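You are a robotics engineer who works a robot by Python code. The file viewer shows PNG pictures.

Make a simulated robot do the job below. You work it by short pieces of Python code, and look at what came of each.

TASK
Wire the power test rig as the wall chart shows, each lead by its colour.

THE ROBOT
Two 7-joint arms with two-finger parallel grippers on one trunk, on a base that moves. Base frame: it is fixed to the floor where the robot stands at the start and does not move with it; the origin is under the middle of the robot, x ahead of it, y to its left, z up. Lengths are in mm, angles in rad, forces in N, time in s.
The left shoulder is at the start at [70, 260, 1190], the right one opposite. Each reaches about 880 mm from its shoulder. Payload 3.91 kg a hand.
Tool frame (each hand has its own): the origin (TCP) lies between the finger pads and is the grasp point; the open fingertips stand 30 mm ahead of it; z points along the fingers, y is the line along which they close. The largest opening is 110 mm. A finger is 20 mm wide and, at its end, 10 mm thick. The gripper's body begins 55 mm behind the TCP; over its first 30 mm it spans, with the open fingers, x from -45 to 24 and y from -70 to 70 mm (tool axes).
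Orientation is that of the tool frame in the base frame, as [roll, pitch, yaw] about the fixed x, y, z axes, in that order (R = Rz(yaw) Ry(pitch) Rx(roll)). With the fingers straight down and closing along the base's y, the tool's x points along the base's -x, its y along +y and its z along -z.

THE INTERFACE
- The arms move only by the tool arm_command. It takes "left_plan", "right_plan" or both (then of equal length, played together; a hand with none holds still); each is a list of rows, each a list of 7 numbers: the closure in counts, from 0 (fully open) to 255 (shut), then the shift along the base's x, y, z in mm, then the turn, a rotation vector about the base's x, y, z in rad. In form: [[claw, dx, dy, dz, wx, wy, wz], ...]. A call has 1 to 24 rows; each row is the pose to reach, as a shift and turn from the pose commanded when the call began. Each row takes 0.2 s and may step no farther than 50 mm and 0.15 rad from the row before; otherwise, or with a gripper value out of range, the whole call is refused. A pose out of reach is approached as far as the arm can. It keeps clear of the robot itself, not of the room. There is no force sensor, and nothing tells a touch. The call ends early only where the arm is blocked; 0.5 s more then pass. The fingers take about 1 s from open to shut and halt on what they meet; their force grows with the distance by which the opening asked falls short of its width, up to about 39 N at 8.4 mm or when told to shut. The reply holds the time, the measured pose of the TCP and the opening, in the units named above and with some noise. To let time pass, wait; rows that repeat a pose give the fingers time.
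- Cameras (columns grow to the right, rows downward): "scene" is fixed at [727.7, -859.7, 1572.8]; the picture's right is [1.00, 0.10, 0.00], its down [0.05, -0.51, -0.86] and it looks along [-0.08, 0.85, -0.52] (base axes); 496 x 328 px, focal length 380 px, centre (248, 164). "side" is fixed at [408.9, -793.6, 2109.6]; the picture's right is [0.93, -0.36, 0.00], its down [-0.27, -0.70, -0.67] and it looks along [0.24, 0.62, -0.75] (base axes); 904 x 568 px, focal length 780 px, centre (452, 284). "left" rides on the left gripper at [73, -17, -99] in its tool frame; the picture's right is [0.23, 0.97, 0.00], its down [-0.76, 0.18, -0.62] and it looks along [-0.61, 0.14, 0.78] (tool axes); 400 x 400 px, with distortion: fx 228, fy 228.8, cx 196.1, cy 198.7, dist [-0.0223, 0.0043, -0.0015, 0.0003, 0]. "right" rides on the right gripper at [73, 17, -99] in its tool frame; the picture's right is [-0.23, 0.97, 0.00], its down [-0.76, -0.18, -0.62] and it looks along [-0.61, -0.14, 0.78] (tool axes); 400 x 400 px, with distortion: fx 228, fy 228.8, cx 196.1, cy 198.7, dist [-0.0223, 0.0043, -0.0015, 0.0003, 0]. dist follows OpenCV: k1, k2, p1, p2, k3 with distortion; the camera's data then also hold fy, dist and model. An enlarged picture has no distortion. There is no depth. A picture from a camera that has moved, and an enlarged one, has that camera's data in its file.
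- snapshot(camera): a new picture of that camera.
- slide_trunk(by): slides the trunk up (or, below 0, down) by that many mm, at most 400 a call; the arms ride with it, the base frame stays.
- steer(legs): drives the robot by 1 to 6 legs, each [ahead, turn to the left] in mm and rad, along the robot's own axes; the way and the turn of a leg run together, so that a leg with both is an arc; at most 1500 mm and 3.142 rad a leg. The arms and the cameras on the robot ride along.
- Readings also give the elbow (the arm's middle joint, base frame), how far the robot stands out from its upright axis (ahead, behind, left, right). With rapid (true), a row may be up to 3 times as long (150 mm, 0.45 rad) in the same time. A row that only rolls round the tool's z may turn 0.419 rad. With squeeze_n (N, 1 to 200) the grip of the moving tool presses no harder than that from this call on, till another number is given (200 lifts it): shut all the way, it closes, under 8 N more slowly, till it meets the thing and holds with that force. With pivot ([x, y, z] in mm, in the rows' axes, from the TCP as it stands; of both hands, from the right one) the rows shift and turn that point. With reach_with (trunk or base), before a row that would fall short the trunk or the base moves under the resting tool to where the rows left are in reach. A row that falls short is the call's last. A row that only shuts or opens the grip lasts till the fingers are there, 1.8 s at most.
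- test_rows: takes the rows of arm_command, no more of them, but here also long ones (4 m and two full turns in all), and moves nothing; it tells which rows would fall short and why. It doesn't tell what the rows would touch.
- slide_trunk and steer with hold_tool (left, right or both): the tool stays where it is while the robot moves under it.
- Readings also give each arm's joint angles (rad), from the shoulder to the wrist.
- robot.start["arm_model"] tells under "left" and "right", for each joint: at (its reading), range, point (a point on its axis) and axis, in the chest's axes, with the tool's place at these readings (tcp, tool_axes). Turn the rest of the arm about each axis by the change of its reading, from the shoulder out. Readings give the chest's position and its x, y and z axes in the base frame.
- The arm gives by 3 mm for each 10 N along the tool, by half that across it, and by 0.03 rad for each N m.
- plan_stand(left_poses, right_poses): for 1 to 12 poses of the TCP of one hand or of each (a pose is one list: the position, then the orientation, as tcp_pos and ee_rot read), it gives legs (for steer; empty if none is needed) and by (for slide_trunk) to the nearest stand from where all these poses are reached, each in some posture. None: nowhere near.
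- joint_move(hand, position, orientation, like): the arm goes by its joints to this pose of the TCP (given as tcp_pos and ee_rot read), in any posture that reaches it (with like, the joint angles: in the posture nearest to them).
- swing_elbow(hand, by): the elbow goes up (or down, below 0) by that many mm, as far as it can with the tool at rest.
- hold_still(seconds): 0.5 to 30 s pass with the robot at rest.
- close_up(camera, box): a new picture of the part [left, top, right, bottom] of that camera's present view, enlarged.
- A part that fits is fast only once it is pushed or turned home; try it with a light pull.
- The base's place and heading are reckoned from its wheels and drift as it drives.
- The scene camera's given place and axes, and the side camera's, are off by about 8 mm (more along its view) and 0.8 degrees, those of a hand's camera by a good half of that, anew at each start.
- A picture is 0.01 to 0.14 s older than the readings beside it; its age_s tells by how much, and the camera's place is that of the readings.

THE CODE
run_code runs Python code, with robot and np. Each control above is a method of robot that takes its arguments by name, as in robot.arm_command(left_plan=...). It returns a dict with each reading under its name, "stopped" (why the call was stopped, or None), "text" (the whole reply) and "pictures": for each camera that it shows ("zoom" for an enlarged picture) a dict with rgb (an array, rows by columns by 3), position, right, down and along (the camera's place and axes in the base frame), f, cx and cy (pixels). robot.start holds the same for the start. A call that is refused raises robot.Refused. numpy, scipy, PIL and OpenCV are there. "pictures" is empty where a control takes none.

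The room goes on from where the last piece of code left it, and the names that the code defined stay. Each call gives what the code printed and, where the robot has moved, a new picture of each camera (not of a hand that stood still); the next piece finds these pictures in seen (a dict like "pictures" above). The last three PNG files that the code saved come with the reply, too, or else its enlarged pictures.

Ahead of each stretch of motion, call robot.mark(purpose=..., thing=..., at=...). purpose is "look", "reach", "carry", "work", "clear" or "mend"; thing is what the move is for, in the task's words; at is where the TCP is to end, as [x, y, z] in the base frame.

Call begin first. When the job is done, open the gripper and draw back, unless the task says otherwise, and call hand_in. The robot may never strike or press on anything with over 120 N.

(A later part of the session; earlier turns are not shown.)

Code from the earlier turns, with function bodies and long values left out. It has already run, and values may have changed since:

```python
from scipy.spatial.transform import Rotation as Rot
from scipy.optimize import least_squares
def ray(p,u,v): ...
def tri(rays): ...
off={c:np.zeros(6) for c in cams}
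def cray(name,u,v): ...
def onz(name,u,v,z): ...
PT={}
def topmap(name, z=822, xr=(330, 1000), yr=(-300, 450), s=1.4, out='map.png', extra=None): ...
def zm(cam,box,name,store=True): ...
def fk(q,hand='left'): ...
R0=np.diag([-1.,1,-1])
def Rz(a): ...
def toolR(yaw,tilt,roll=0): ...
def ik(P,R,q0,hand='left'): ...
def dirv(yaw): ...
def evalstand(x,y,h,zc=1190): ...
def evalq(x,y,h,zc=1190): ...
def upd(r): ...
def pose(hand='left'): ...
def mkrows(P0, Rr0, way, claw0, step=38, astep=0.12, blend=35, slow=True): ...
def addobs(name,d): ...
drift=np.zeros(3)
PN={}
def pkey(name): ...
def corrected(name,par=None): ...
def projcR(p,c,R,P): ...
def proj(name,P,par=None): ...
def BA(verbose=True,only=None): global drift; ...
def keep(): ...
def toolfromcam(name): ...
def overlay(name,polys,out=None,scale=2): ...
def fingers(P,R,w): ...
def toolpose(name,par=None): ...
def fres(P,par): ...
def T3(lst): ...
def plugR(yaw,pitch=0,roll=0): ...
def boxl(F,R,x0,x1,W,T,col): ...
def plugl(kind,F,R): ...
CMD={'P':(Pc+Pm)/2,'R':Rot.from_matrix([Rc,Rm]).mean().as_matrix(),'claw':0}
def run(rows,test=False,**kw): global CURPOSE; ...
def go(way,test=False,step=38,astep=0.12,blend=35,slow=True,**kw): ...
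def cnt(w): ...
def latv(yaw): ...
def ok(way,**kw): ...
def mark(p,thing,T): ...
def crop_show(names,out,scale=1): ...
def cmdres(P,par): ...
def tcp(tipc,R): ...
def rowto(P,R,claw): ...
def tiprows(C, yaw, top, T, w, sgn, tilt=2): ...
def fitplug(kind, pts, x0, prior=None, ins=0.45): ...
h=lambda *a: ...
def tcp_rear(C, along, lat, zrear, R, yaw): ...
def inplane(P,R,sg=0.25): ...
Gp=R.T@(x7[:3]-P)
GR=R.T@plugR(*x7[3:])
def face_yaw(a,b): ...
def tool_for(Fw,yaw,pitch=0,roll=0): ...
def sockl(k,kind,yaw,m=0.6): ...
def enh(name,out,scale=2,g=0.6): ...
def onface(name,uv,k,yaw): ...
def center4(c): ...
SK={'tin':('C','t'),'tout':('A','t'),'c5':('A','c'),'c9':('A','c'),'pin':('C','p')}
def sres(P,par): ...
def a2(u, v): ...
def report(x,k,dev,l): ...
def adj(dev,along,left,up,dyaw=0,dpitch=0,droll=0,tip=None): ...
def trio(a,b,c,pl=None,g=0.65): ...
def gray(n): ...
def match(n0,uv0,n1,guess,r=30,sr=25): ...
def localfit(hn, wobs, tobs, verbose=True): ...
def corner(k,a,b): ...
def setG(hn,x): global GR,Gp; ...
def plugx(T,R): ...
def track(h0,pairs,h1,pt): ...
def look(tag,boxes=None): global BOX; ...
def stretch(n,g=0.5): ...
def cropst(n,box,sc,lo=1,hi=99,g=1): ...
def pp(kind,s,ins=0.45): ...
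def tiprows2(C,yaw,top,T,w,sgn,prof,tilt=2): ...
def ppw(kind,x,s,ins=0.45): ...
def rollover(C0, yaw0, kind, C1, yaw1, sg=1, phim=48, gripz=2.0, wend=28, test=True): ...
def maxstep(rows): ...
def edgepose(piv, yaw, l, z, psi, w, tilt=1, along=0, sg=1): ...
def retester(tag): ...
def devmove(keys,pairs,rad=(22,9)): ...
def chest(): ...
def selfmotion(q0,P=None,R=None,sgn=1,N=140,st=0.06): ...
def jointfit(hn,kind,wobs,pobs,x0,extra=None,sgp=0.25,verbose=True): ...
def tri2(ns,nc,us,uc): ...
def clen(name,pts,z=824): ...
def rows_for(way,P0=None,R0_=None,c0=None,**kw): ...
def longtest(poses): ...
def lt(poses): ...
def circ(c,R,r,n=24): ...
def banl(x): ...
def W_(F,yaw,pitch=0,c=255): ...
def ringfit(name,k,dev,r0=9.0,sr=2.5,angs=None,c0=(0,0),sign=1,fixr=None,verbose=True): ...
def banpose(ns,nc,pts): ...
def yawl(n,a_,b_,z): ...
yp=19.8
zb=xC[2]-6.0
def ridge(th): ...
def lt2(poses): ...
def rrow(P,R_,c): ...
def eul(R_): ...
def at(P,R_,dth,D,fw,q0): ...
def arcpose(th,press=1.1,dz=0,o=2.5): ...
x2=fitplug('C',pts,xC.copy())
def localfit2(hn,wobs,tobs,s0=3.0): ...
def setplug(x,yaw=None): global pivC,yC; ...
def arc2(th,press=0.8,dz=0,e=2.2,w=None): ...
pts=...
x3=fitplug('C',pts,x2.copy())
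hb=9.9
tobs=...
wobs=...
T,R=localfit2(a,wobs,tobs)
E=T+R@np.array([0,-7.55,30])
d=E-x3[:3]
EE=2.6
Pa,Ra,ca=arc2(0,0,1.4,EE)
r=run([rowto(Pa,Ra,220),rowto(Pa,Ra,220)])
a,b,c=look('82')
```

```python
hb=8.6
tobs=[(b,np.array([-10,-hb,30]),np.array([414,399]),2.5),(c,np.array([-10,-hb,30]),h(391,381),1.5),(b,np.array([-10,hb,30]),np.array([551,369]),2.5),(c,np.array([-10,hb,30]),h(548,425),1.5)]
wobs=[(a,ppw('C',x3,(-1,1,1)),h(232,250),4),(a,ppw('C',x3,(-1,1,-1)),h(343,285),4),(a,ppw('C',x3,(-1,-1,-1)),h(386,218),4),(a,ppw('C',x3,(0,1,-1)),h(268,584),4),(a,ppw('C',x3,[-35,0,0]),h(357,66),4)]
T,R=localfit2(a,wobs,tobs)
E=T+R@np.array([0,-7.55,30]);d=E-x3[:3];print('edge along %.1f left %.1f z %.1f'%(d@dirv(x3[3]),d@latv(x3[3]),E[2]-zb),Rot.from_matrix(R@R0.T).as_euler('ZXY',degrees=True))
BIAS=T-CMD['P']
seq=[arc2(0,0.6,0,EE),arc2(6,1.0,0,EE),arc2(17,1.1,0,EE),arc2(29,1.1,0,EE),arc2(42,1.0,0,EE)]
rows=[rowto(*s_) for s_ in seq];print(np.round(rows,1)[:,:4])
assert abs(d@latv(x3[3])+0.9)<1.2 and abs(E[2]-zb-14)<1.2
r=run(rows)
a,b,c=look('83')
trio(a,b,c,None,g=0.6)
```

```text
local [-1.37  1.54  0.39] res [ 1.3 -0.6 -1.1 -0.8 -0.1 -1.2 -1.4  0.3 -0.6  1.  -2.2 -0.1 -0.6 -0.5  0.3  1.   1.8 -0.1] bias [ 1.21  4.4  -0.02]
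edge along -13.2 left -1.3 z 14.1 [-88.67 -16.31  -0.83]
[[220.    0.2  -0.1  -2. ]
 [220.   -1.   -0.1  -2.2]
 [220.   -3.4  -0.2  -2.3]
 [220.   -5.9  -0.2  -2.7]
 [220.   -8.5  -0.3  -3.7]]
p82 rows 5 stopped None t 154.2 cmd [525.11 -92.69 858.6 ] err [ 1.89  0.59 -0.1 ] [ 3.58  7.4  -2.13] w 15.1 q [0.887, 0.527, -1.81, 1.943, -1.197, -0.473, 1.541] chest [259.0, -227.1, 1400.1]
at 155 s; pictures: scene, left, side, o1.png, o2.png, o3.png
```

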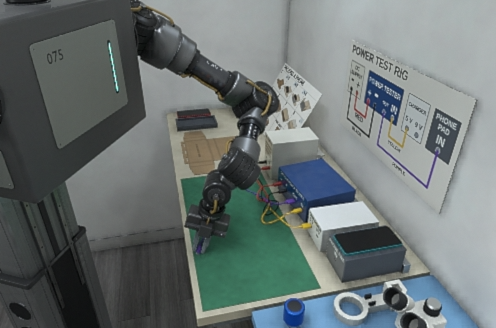

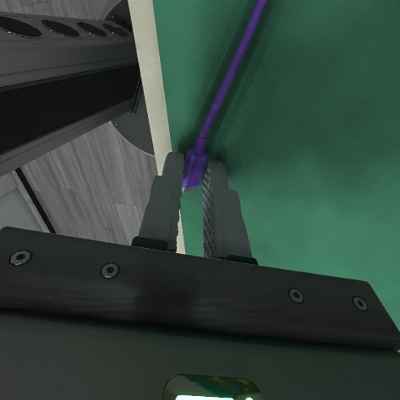

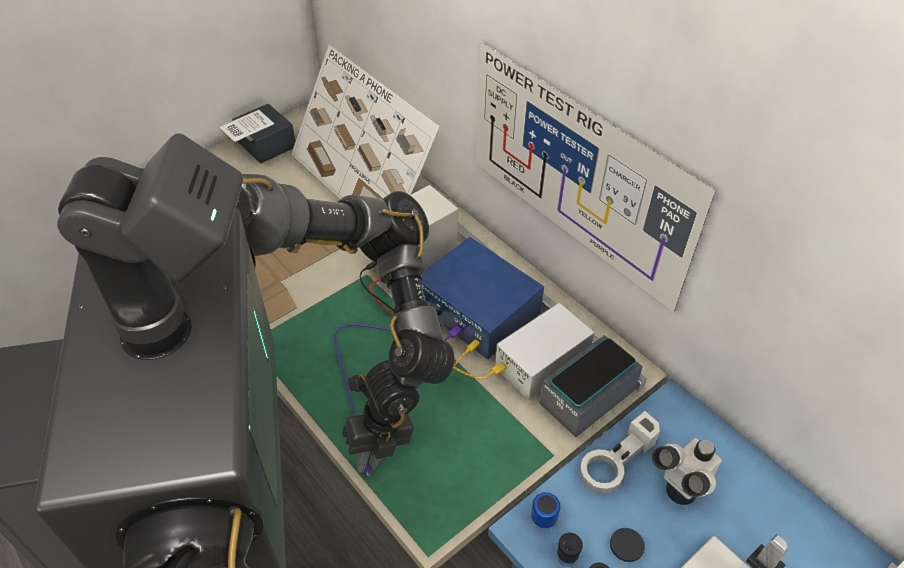

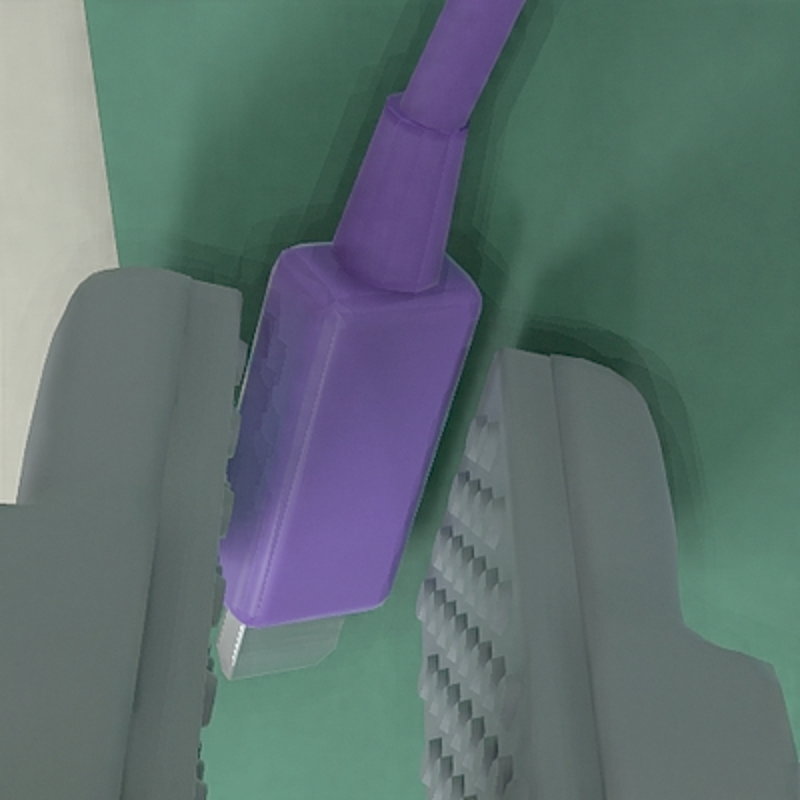

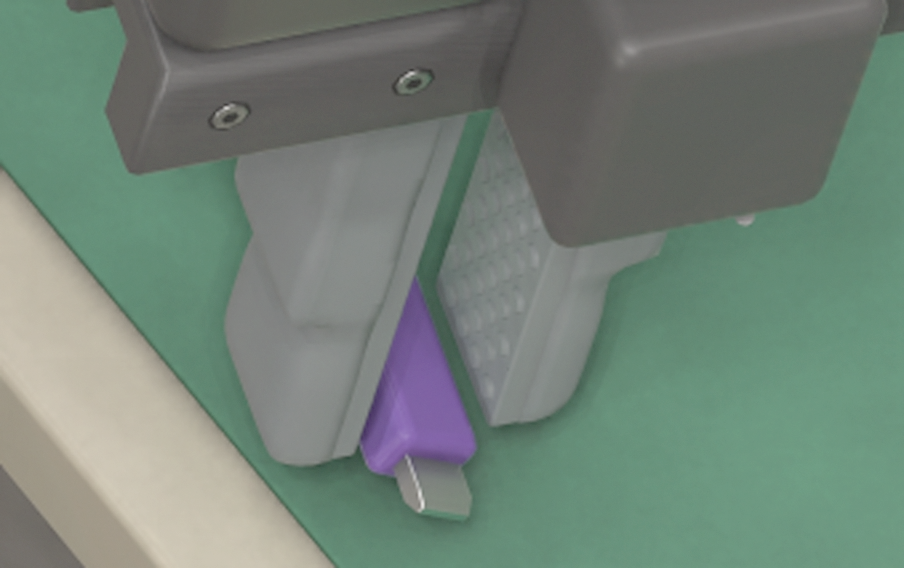

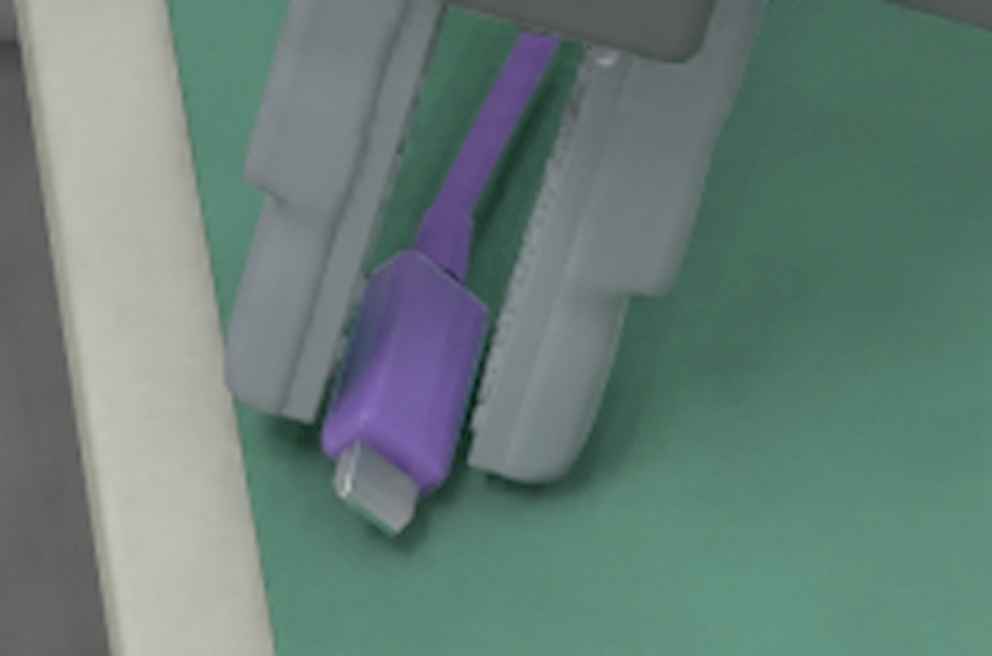

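```python
# roll>90: plug +y end points up and to the right; +z face looks right/down
pts=[(c,(0,1,-1),h(366,417),2),(c,(0,1,1),h(324,445),2),(c,(0,-1,-1),h(443,478),2),(c,(-1,1,-1),h(415,254),2),(c,(-1,-1,-1),h(485,313),2),(c,[-35,0,0],h(449,221),2),(c,[7.1,3.2,0],h(342,493),2),(c,[7.1,-3.2,0],h(396,533),2),
(b,(0,1,-1),np.array([407,443]),3),(b,(0,-1,-1),np.array([473,450]),3),(b,(0,1,1),np.array([368,467]),3),(b,[7.1,3.2,0],np.array([422,513]),3),(b,[7.1,-3.2,0],np.array([466,519]),3),
(a,(-1,1,-1),h(335,312),4),(a,(-1,1,1),h(287,253),4),(a,(-1,-1,-1),h(478,295),4),(a,(0,1,-1),h(253,623),4),(a,(0,-1,-1),h(386,601),4),(a,[-35,0,0],h(428,112),4),(a,[7.1,3.2,0],h(233,675),4)]
tobs=[(b,np.array([-10,-hb,30]),np.array([353,454]),2.5),(c,np.array([-10,-hb,30]),h(313,423),1.5),(b,np.array([-10,hb,30]),np.array([492,424]),2.5),(c,np.array([-10,hb,30]),h(469,464),1.5)]
def jointfit2(hn,kind,wobs,pobs,tobs,x0,extra=None,s0=2.5):
    k=pkey(hn)
    def res(v):
        par=(off,drift,{**PN,k:v[:6]});x=v[6:];T,R=toolpose(hn,par);r=list(v[:6]/[s0,s0,s0,.001,.001,.001])
        for n,X,uv,sg_ in wobs: r+=list((proj(n,X,par)-uv)/sg_)
        for n,s_,uv,sg_ in pobs: r+=list((proj(n,ppw(kind,x,s_),par)-uv)/sg_)
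        for n,X,uv,sg_ in tobs: r+=list((proj(n,T+R@X,par)-uv)/sg_)
        if extra: r+=list(extra(x,T,R))
        return np.array(r)
    s=least_squares(res,np.r_[np.zeros(6),x0],x_scale=[1,1,1,.001,.001,.001,1,1,1,1,1,1]);PN[k]=s.x[:6]
    sd=np.sqrt(np.diag(np.linalg.inv(s.jac.T@s.jac)));T,R=toolpose(hn)
    print('local',s.x[:3],'bias',T-CMD['P'],'x',s.x[6:],'sd',sd[6:],'res',s.fun[6:].round(1));return s.x[6:],T,R
x4,T,R=jointfit2(a,'C',[],pts,tobs,np.r_[x3[:3]-[5,0,0],x3[3],0,137.])
for nm,s_ in[('A',(6,3.5)),('B',(6,-3.5)),('D',(-6,-3.5)),('P',(-6,3.5))]:
    for al in(-3,-23):
        X=ppw('C',x4,[al,*s_]);print(nm,al,'tool',(R.T@(X-T)).round(1),'z %.1f'%(X[2]-zb))
print('upper edge z',(T+R@[0,-7.55,30])[2]-zb,'lower',(T+R@[0,7.55,30])[2]-zb)
trio(a,b,c,plugl('C',x4[:3],plugR(*x4[3:]))+fingers(T,R,2*hb),g=0.6)
```

```text
local [0.85 1.29 0.5 ] bias [ 1.75  2.3  -0.13] x [ 518.34 -103.1   828.58  -88.92   -0.24  132.74] sd [0.11 0.28 0.37 0.38 0.62 1.35] res [ 0.1 -0.4  0.3 -0.6  0.5  0.4 -0.5 -1.2  1.3 -0.1  0.5  0.8  1.4  0.8 -0.7  0.1 -0.5 -1.5  0.6  0.5  0.6  0.8  0.1  0.3 -1.2  0.7 -0.8 -0.8 -0.9
 -0.1  0.4 -0.3 -0.9  0.   0.1 -0.1 -0.5  0.5  0.   0.2 -1.6  0.6 -1.1 -1.5  0.2  1.5  1.7 -0.2]
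A -3 tool [-9.1 -7.  31.2] z 9.1
A -23 tool [10.9 -7.  30.8] z 9.1
B -3 tool [-9.2 -3.4 25.2] z 13.8
B -23 tool [10.8 -3.3 24.8] z 13.9
D -3 tool [-9.1  6.9 31.4] z 5.0
D -23 tool [10.9  6.9 31. ] z 5.1
P -3 tool [-9.   3.3 37.4] z 0.2
P -23 tool [11.   3.3 37. ] z 0.3
upper edge z 10.225235096170081 lower 5.993204806252265
at 155 s; pictures: o1.png, o2.png, o3.png
```

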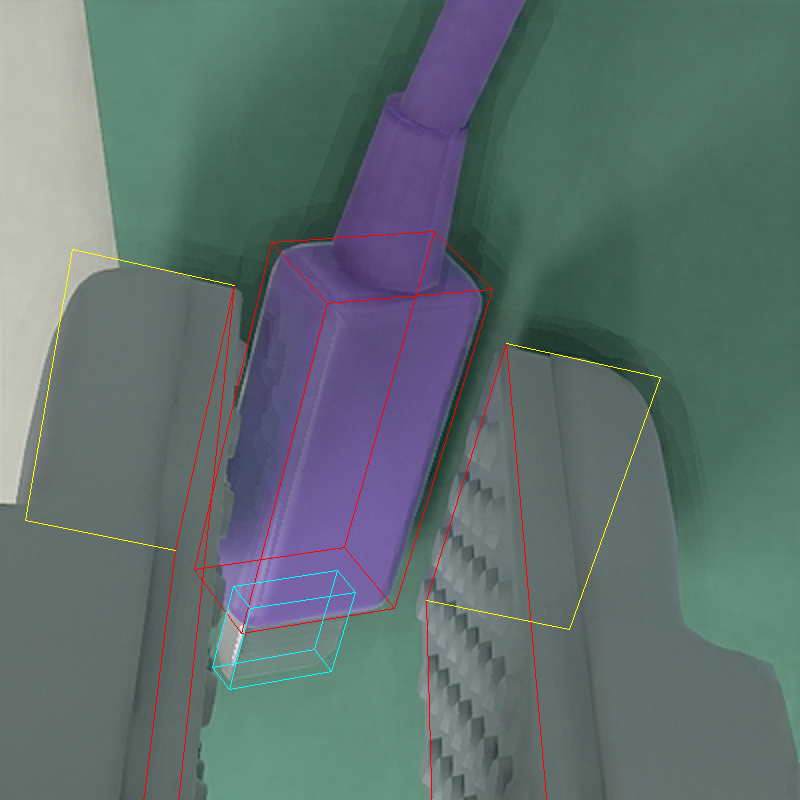

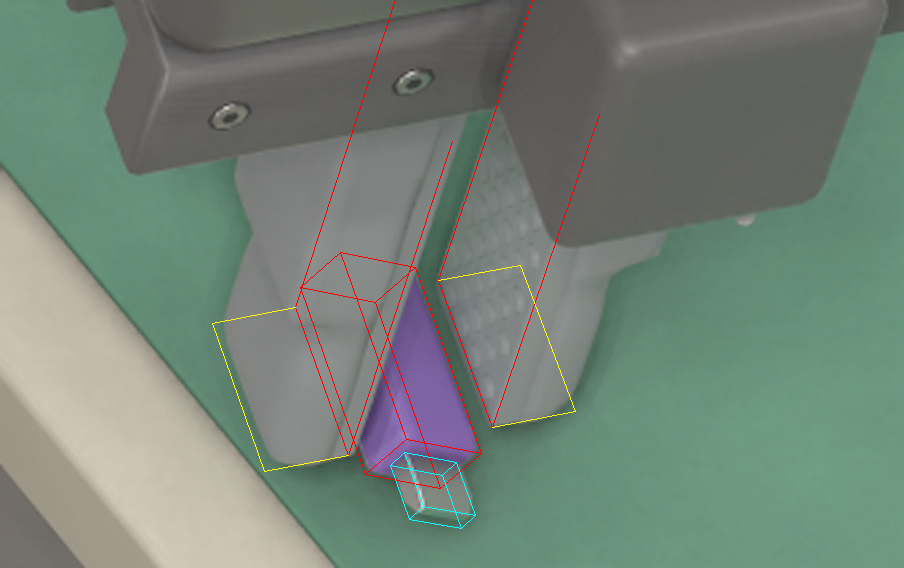

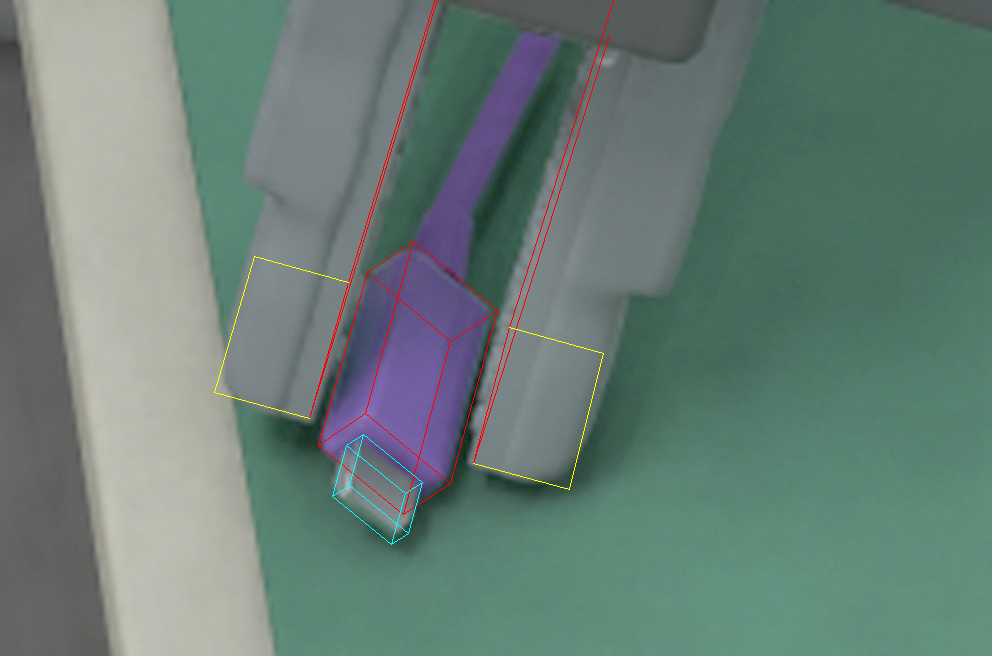

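```python
BIAS=T-CMD['P'];yC=x4[3]
P1=CMD['P']+[0,0,-2.3]-1.0*latv(yC)
mark('mend','purple lead, roll the small plug flat',P1)
r=run([rowto(P1,CMD['R'],220),rowto(P1,CMD['R'],220),rowto(P1,CMD['R'],255)],squeeze_n=3)
a,b,c=look('84')
trio(a,b,c,None,g=0.6)
```

```text
p83 rows 3 stopped None t 155.7 cmd [524.11 -92.71 856.3 ] err [ 1.09  1.41 -0.1 ] [5.6  6.46 0.9 ] w 14.6 q [0.88, 0.527, -1.812, 1.941, -1.192, -0.478, 1.536] chest [258.6, -227.1, 1400.2]
at 156 s; pictures: scene, side, o1.png, o2.png, o3.png
```

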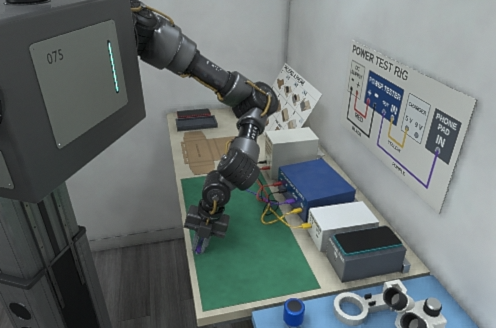

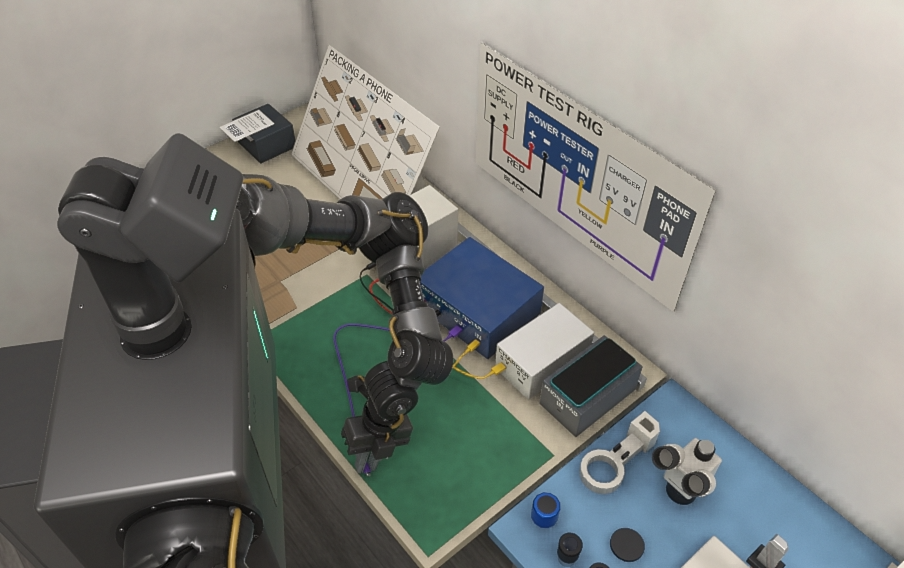

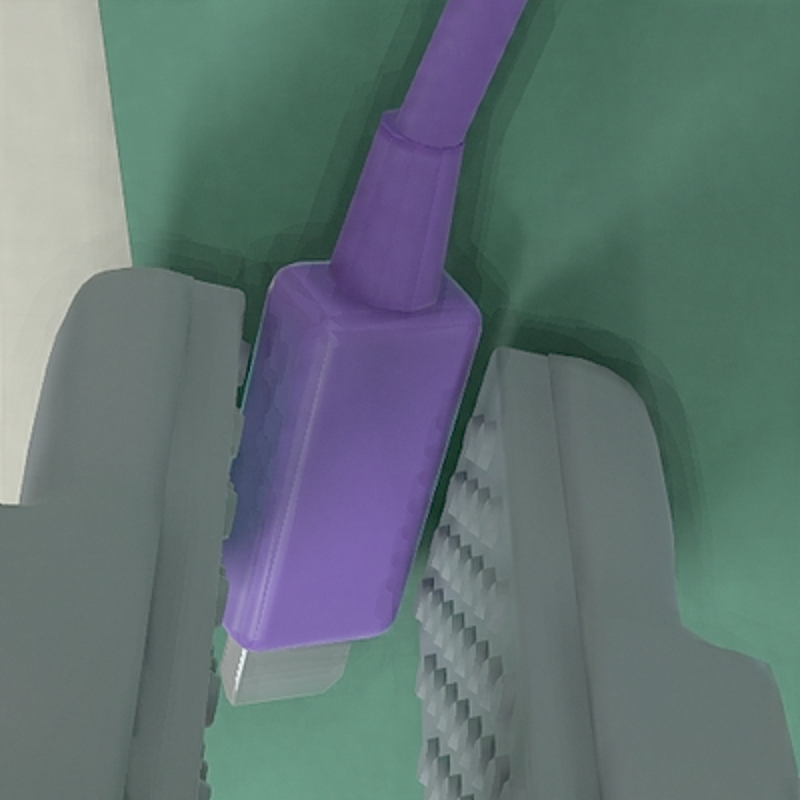

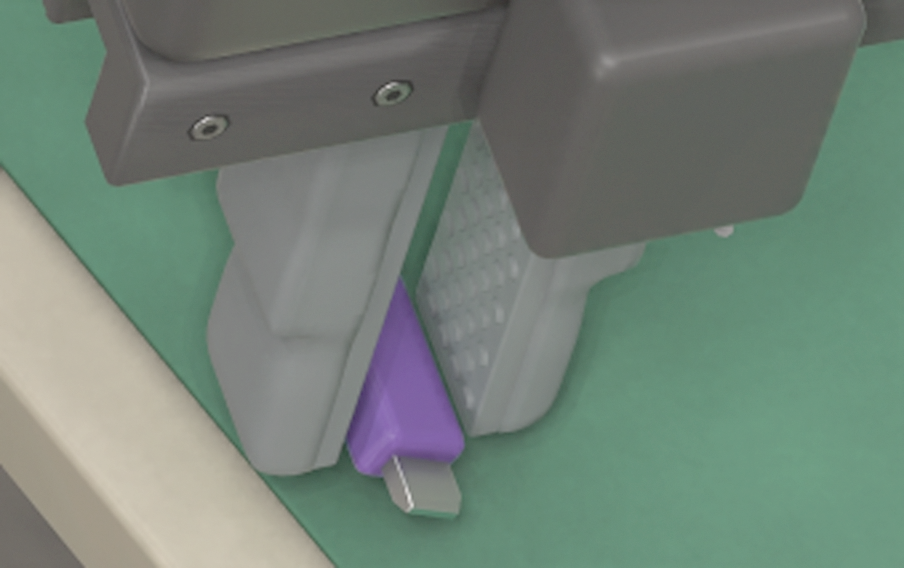

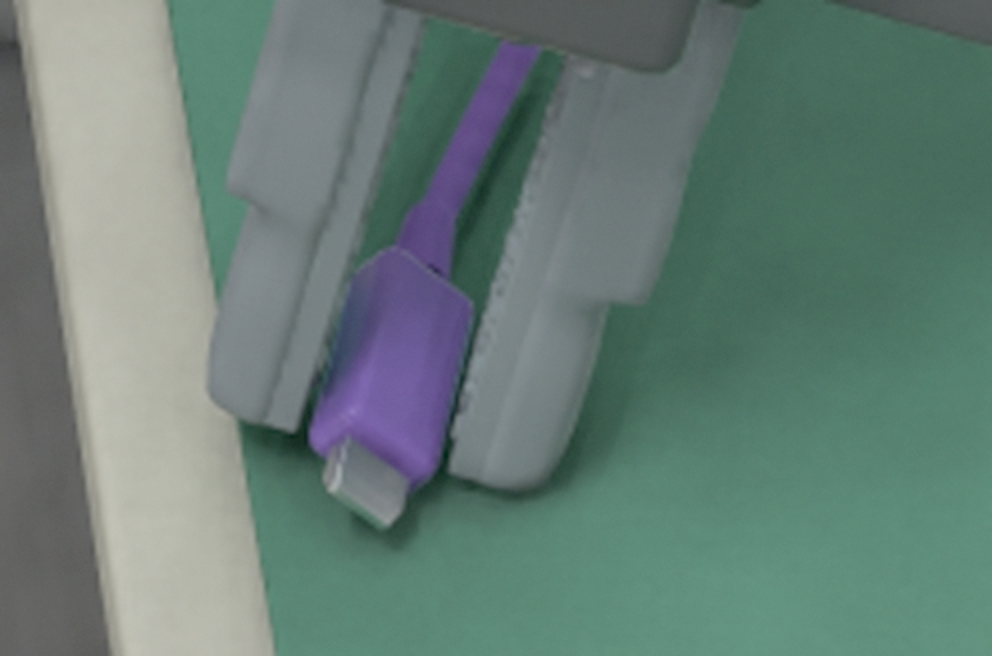

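```python
pts=[(c,(0,1,-1),h(352,413),2),(c,(0,1,1),h(311,444),2),(c,(0,-1,-1),h(431,470),2),(c,(-1,1,-1),h(398,251),2),(c,(-1,-1,-1),h(470,305),2),(c,[-35,0,0],h(433,212),2),(c,[7.1,3.2,0],h(331,488),2),(c,[7.1,-3.2,0],h(387,527),2),
(b,(0,1,-1),np.array([394,442]),3),(b,(0,-1,-1),np.array([461,447]),3),(b,(0,1,1),np.array([358,467]),3),(b,[7.1,3.2,0],np.array([411,512]),3),(b,[7.1,-3.2,0],np.array([456,517]),3),
(a,(-1,1,-1),h(331,328),4),(a,(-1,1,1),h(282,270),4),(a,(-1,-1,-1),h(477,316),4),(a,(0,1,-1),h(254,647),4),(a,(0,-1,-1),h(391,628),4),(a,[-35,0,0],h(423,129),4),(a,[7.1,3.2,0],h(236,700),4)]
hb=8.4
tobs=[(b,np.array([-10,-hb,30]),np.array([334,465]),2.5),(c,np.array([-10,-hb,30]),h(296,432),1.5),(b,np.array([-10,hb,30]),np.array([471,435]),2.5),(c,np.array([-10,hb,30]),h(449,472),1.5)]
x5,T,R=jointfit2(a,'C',[],pts,tobs,x4.copy())
for nm,s_ in[('A',(6,3.5)),('B',(6,-3.5)),('D',(-6,-3.5)),('P',(-6,3.5))]:
    for al in(-3,-23):
        X=ppw('C',x5,[al,*s_]);print(nm,al,'tool',(R.T@(X-T)).round(1),'z %.1f'%(X[2]-zb))
print('upper edge z',(T+R@[0,-7.3,30])[2]-zb,'lower',(T+R@[0,7.3,30])[2]-zb, 'centre',(T+R@[0,0,30])[2]-zb)
```

```text
local [-0.57  1.41  1.24] bias [0.53 2.92 0.13] x [ 517.12 -102.61  828.74  -87.84   -0.3   134.8 ] sd [0.11 0.28 0.37 0.38 0.62 1.35] res [ 0.3 -0.7  0.7 -1.1  1.   0.4 -0.5 -1.8  1.4 -0.1  0.3  1.6  1.5  0.9 -0.6 -0.  -0.7 -1.1  0.7  0.5 -0.   1.1  0.1  0.4 -1.2  0.6 -1.1 -0.4 -0.7
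  0.2  0.5 -0.4 -1.  -0.1  0.1 -0.5 -0.5  0.6  0.1  0.  -1.1  0.2 -1.1 -1.4  0.2  1.4  1.2 -0. ]
A -3 tool [-9.3 -6.7 29.1] z 9.0
A -23 tool [10.6 -7.  28.8] z 9.1
B -3 tool [-9.4 -3.3 22.9] z 13.9
B -23 tool [10.6 -3.6 22.6] z 14.0
D -3 tool [-9.1  7.2 28.7] z 5.4
D -23 tool [10.9  6.9 28.4] z 5.5
P -3 tool [-9.1  3.8 34.8] z 0.5
P -23 tool [10.9  3.5 34.6] z 0.6
upper edge z 8.130046382531305 lower 4.021666310667683 centre 6.075856346599494
at 156 s; pictures: none, as the robot has not moved
```

```python
BIAS=T-CMD['P'];yC=x5[3]
Ct=T+30*R[:,2]
def up2(ps,z,dl):
    R_=toolR(yC-0.5,1,-ps);return tcp(np.array([Ct[0],Ct[1],zb+z])-dl*latv(yC),R_),R_,255
seq=[up2(11,5.1,0.5),up2(6,4.3,1.2),up2(1.5,3.3,2.0),up2(0,2.1,2.8),up2(0,1.0,3.4),up2(0,0.2,3.7)]
rows=[rowto(*s_) for s_ in seq];print(np.round(rows,2))
t=robot.test_rows(left_plan=rows);print(t['text'])
if 'every row' in t['text']:
    mark('work','purple lead, press the small plug flat in the grip',seq[-1][0])
    r=run(rows,squeeze_n=3)
    a,b,c=look('85')
    trio(a,b,c,None,g=0.6)
```

```text
[[255.    -3.22   0.06  -0.32   0.    -0.09   0.01]
 [255.    -6.51  -0.04  -0.73   0.    -0.17   0.01]
 [255.    -9.66  -0.14  -1.58   0.01  -0.25   0.01]
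 [255.   -11.24  -0.19  -2.77   0.01  -0.28   0.01]
 [255.   -11.84  -0.22  -3.87   0.01  -0.28   0.01]
 [255.   -12.14  -0.23  -4.67   0.01  -0.28   0.01]]
every row is in reach
p84 rows 6 stopped None t 157.6 cmd [511.97 -92.93 851.63] err [ 0.43  1.43 -0.13] [2.4  1.67 3.2 ] w 11.7 q [0.84, 0.463, -1.916, 2.068, -1.25, -0.897, 1.775] chest [258.7, -227.0, 1399.8]
at 158 s; pictures: scene, left, side, o1.png, o2.png, o3.png
```

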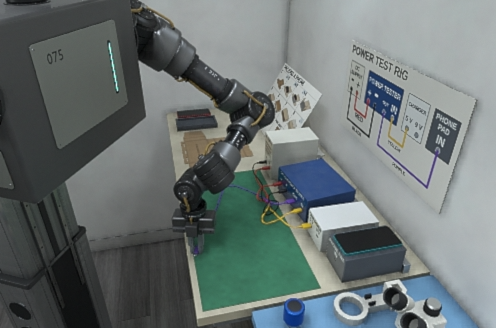

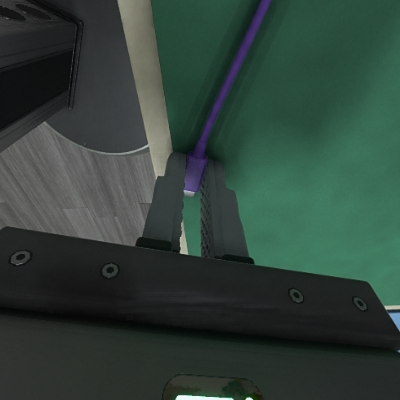

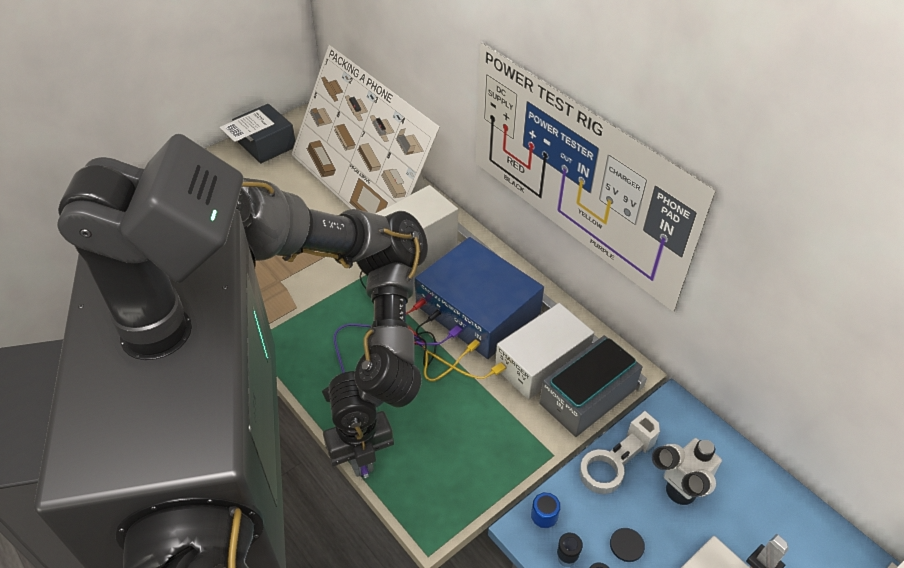

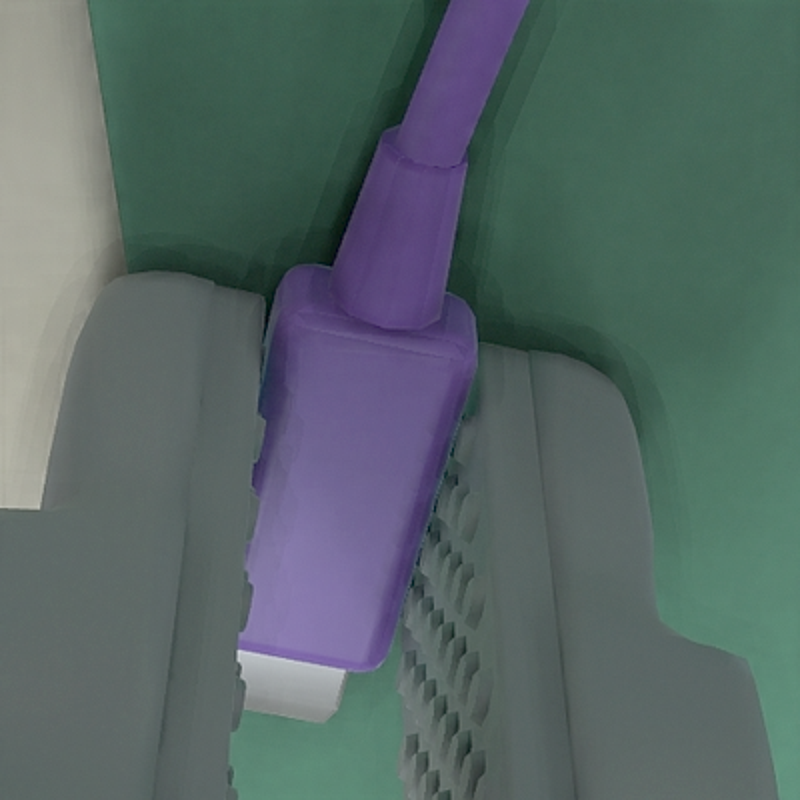

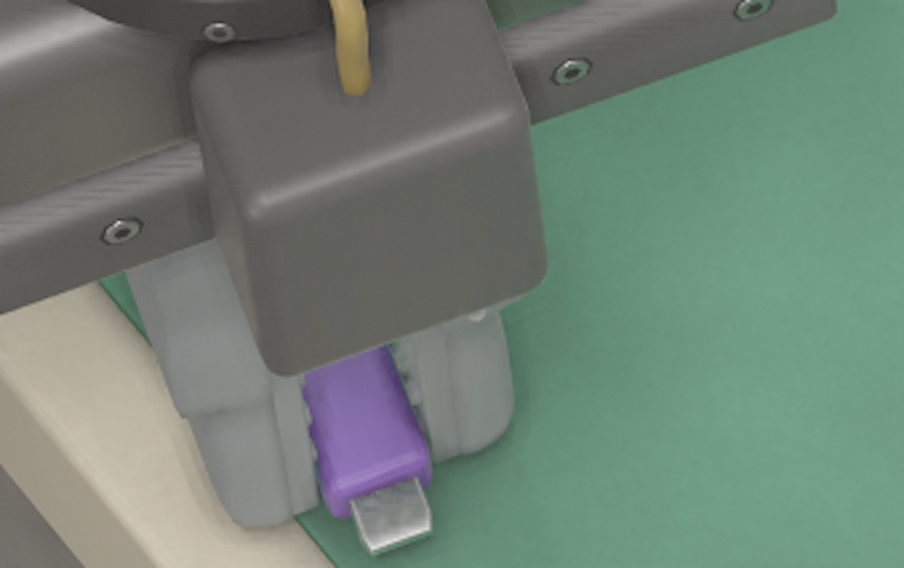

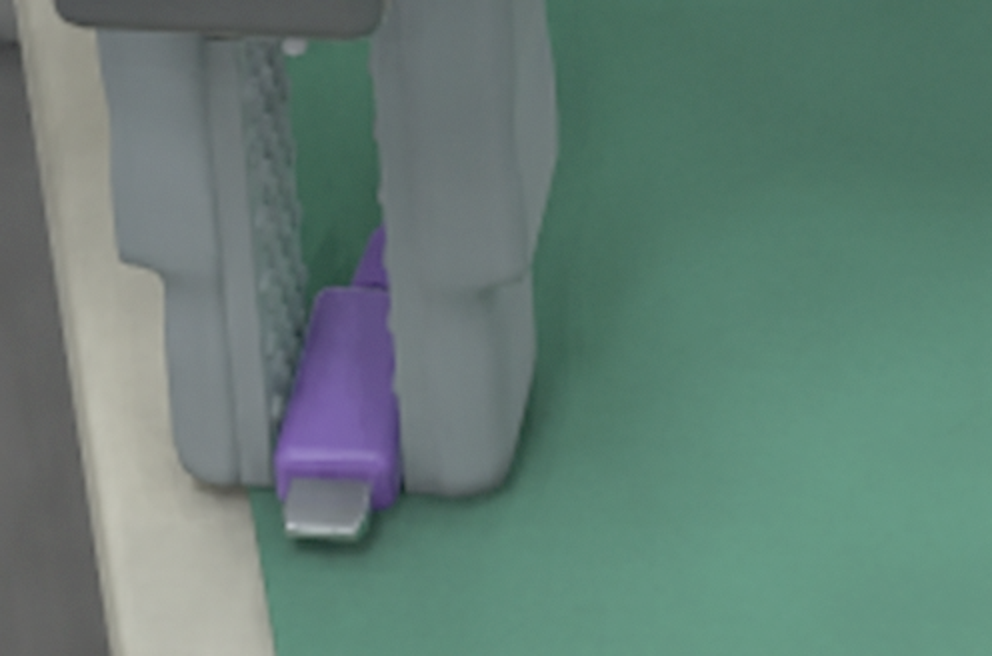

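```python
# plug now flat: use roll 0 convention (+y = plug's left, +z up)
pts=[(c,(0,-1,1),h(279,459),2),(c,(0,1,1),h(391,464),2),(c,(0,1,-1),h(393,506),2),(c,(-1,-1,1),h(321,291),2),(c,[7.1,-3.3,0],h(290,534),2),(c,[7.1,3.3,0],h(355,537),2),(c,[0,-4.15,1.25],h(289,479),2),(c,[0,4.15,1.25],h(369,482),2),
(b,(0,-1,1),np.array([331,490]),3),(b,(0,1,1),np.array([428,461]),3),(b,(0,-1,-1),np.array([334,515]),3),(b,[7.1,-3.3,0],np.array([372,553]),3),(b,[7.1,3.3,0],np.array([428,536]),3),
(a,(-1,-1,1),h(277,318),4),(a,(-1,1,1),h(473,356),4),(a,(-1,-1,-1),h(291,268),4),(a,(-1,1,-1),h(466,299),4),(a,(0,1,1),h(379,668),4),(a,[-35,0,0],h(426,147),4),(a,[7.1,3.3,0],h(326,720),4)]
hb=7.0
tobs=[(b,np.array([-10,-hb,30]),np.array([317,509]),3),(c,np.array([-10,-hb,30]),h(272,487),2),(b,np.array([-10,hb,30]),np.array([432,462]),3),(c,np.array([-10,hb,30]),h(404,491),2)]
x,T,R=jointfit2(a,'C',[],pts,tobs,np.r_[x5[:3]-[6,0,3],-88,0,0],extra=lambda x,T,R:inplane(T,R)(x))
setG(a,x);print(Gp,Rot.from_matrix(GR@R0.T).as_euler('ZYX',degrees=True))
BIAS=np.array([0.5,2.0,-0.6])
Fpre=PT['pin']-(7.1+12.5)*dirv(yp)
way=[W_(x[:3]+[4,-2,42],-86,1),W_([680,-135,885],-40,3),W_(Fpre-45*dirv(yp)+[0,0,14],14,1),W_(Fpre,yp,0)]
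kw=dict(blend=35,step=40,astep=0.125)
rows=[rowto(CMD['P']+[0,0,0.4],CMD['R'],255)]*2+rows_for(way,**kw);print(len(rows),maxstep(rows))
t=robot.test_rows(left_plan=rows+[rowto(*W_(Fpre+30*dirv(yp),yp,0))]);print(t['text'])
if 'every row' in t['text']:
    mark('carry','purple lead, small plug to phone pad IN',way[-1][0])
    r=run(rows,squeeze_n=200)
    a,b,c=look('86',[[165,165,225,225],[520,390,584,430],[314,250,346,271]]);zm('left',[160,125,240,205],'l86_a',False)
    T,R=toolpose(a);x=plugx(T,R);report(x,'pin','p',7.1)
    trio(a,b,c,None,g=0.6)
```

```text
local [0.83 0.66 0.18] bias [0.53 2.86 0.47] x [ 513.01 -102.93  824.98  -87.73   -0.27   -1.1 ] sd [0.1  0.3  0.37 0.39 0.98 1.52] res [ 0.3 -0.6 -0.5 -0.1 -0.3  0.4  0.7 -0.3  0.  -0.1  0.   0.2  1.3 -1.3  1.6 -0.8 -0.3  0.9 -1.3 -0.5 -0.2  1.4 -0.   1.   0.   0.1  1.3 -0.1 -0.3
 -0.3 -0.2 -0.2  0.1  0.4 -0.1 -0.2 -0.7  0.5 -0.6 -0.2 -0.8 -0.4  0.  -0.7  0.4  1.3  1.1  0.2  0.6 -0.2]
[-12.48   0.15  27.3 ] [-0.47  1.08  0.99]
20 (np.float64(35.56706620902208), np.float64(0.12259980863014897), np.float64(0.12265124696253547))
every row is in reach
p85 rows 20 stopped None t 162.1 cmd [ 855.46 -131.03  885.95] err [0.94 0.53 0.75] [-4.17 -6.01  3.41] w 11.2 q [1.147, 0.284, -1.649, 0.991, -1.18, -0.255, 2.763] chest [258.4, -227.3, 1399.8]
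tip rel socket: along -12.79 left -0.43 up 0.55 | dyaw 0.12 pitch 0.24 roll -0.30
at 162 s; pictures: scene, left, side, o1.png, o2.png, o3.png
```

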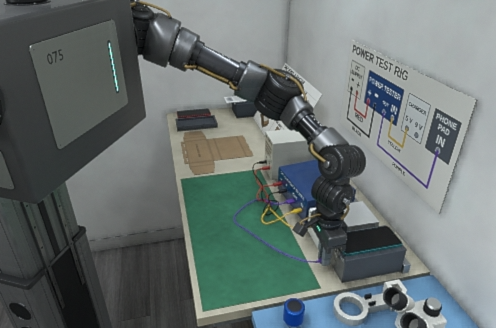

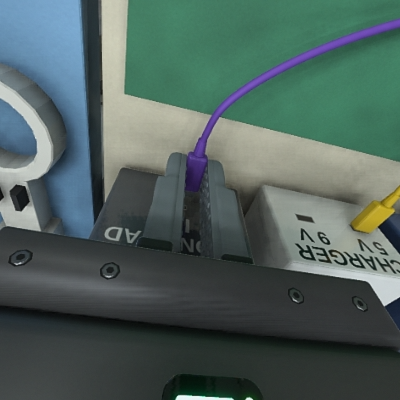

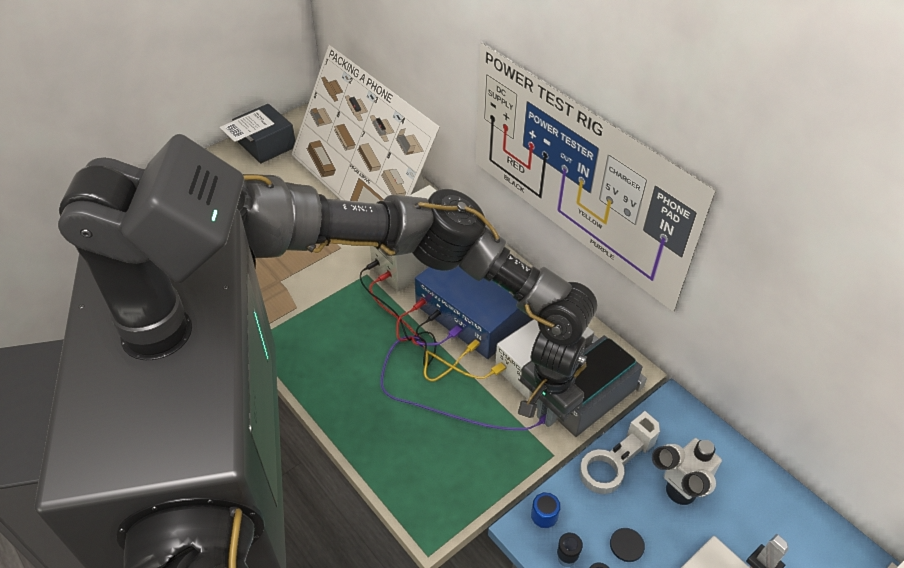

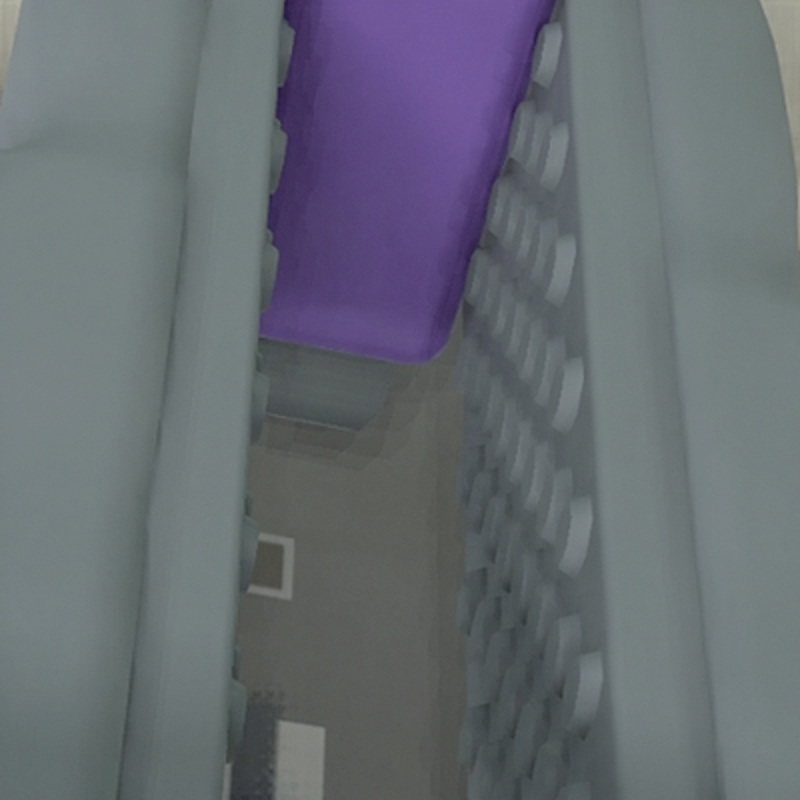

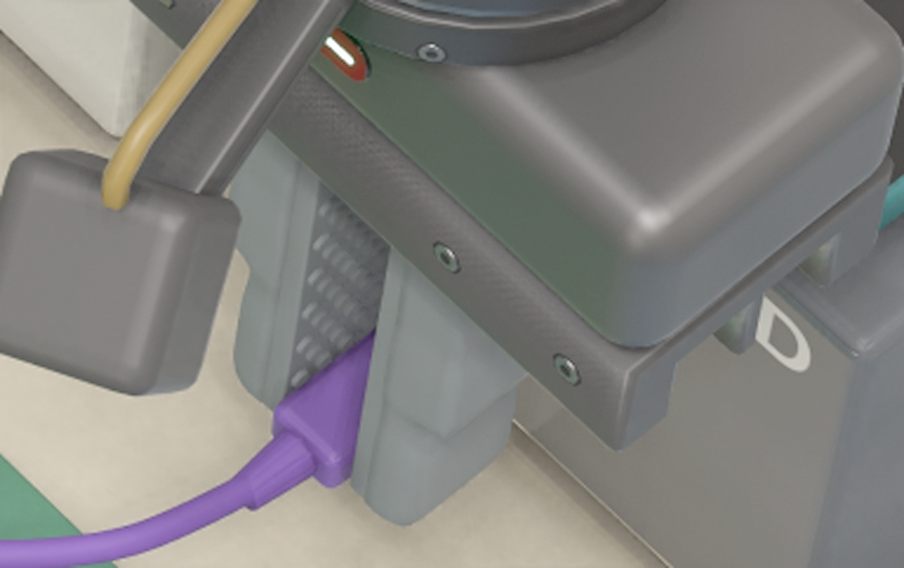

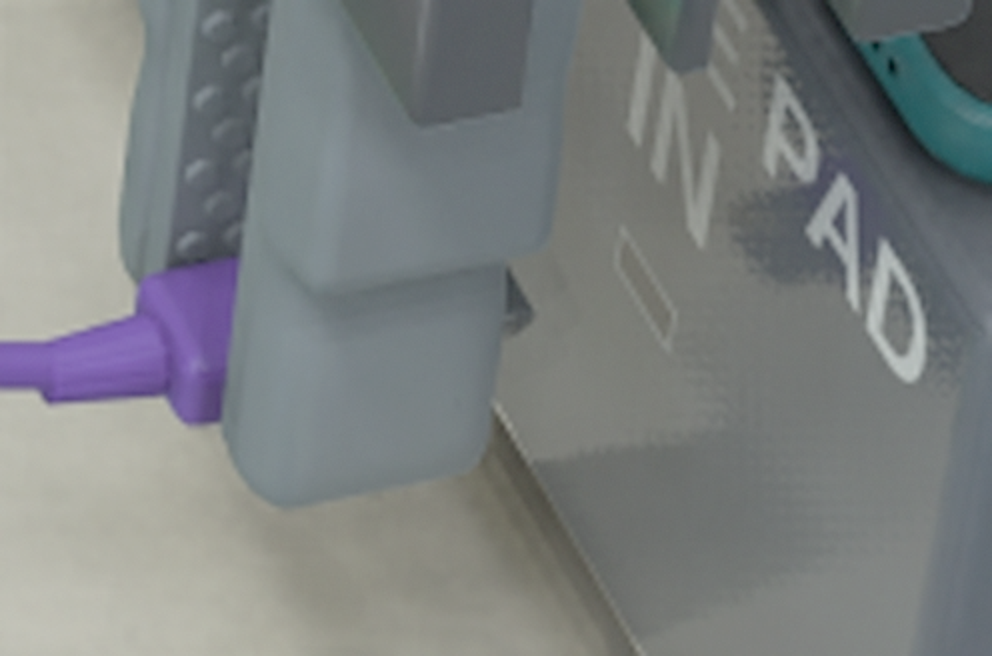

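```python
zm('left',[172,184,208,220],'l86_c',False)
enh('l86_a','o1',2,0.55);enh('l86_c','o2',2,0.5)
print(SK)
```

```text
{'tin': ('C', 't'), 'tout': ('A', 't'), 'c5': ('A', 'c'), 'c9': ('A', 'c'), 'pin': ('C', 'p')}
at 162 s; pictures: o1.png, o2.png
```

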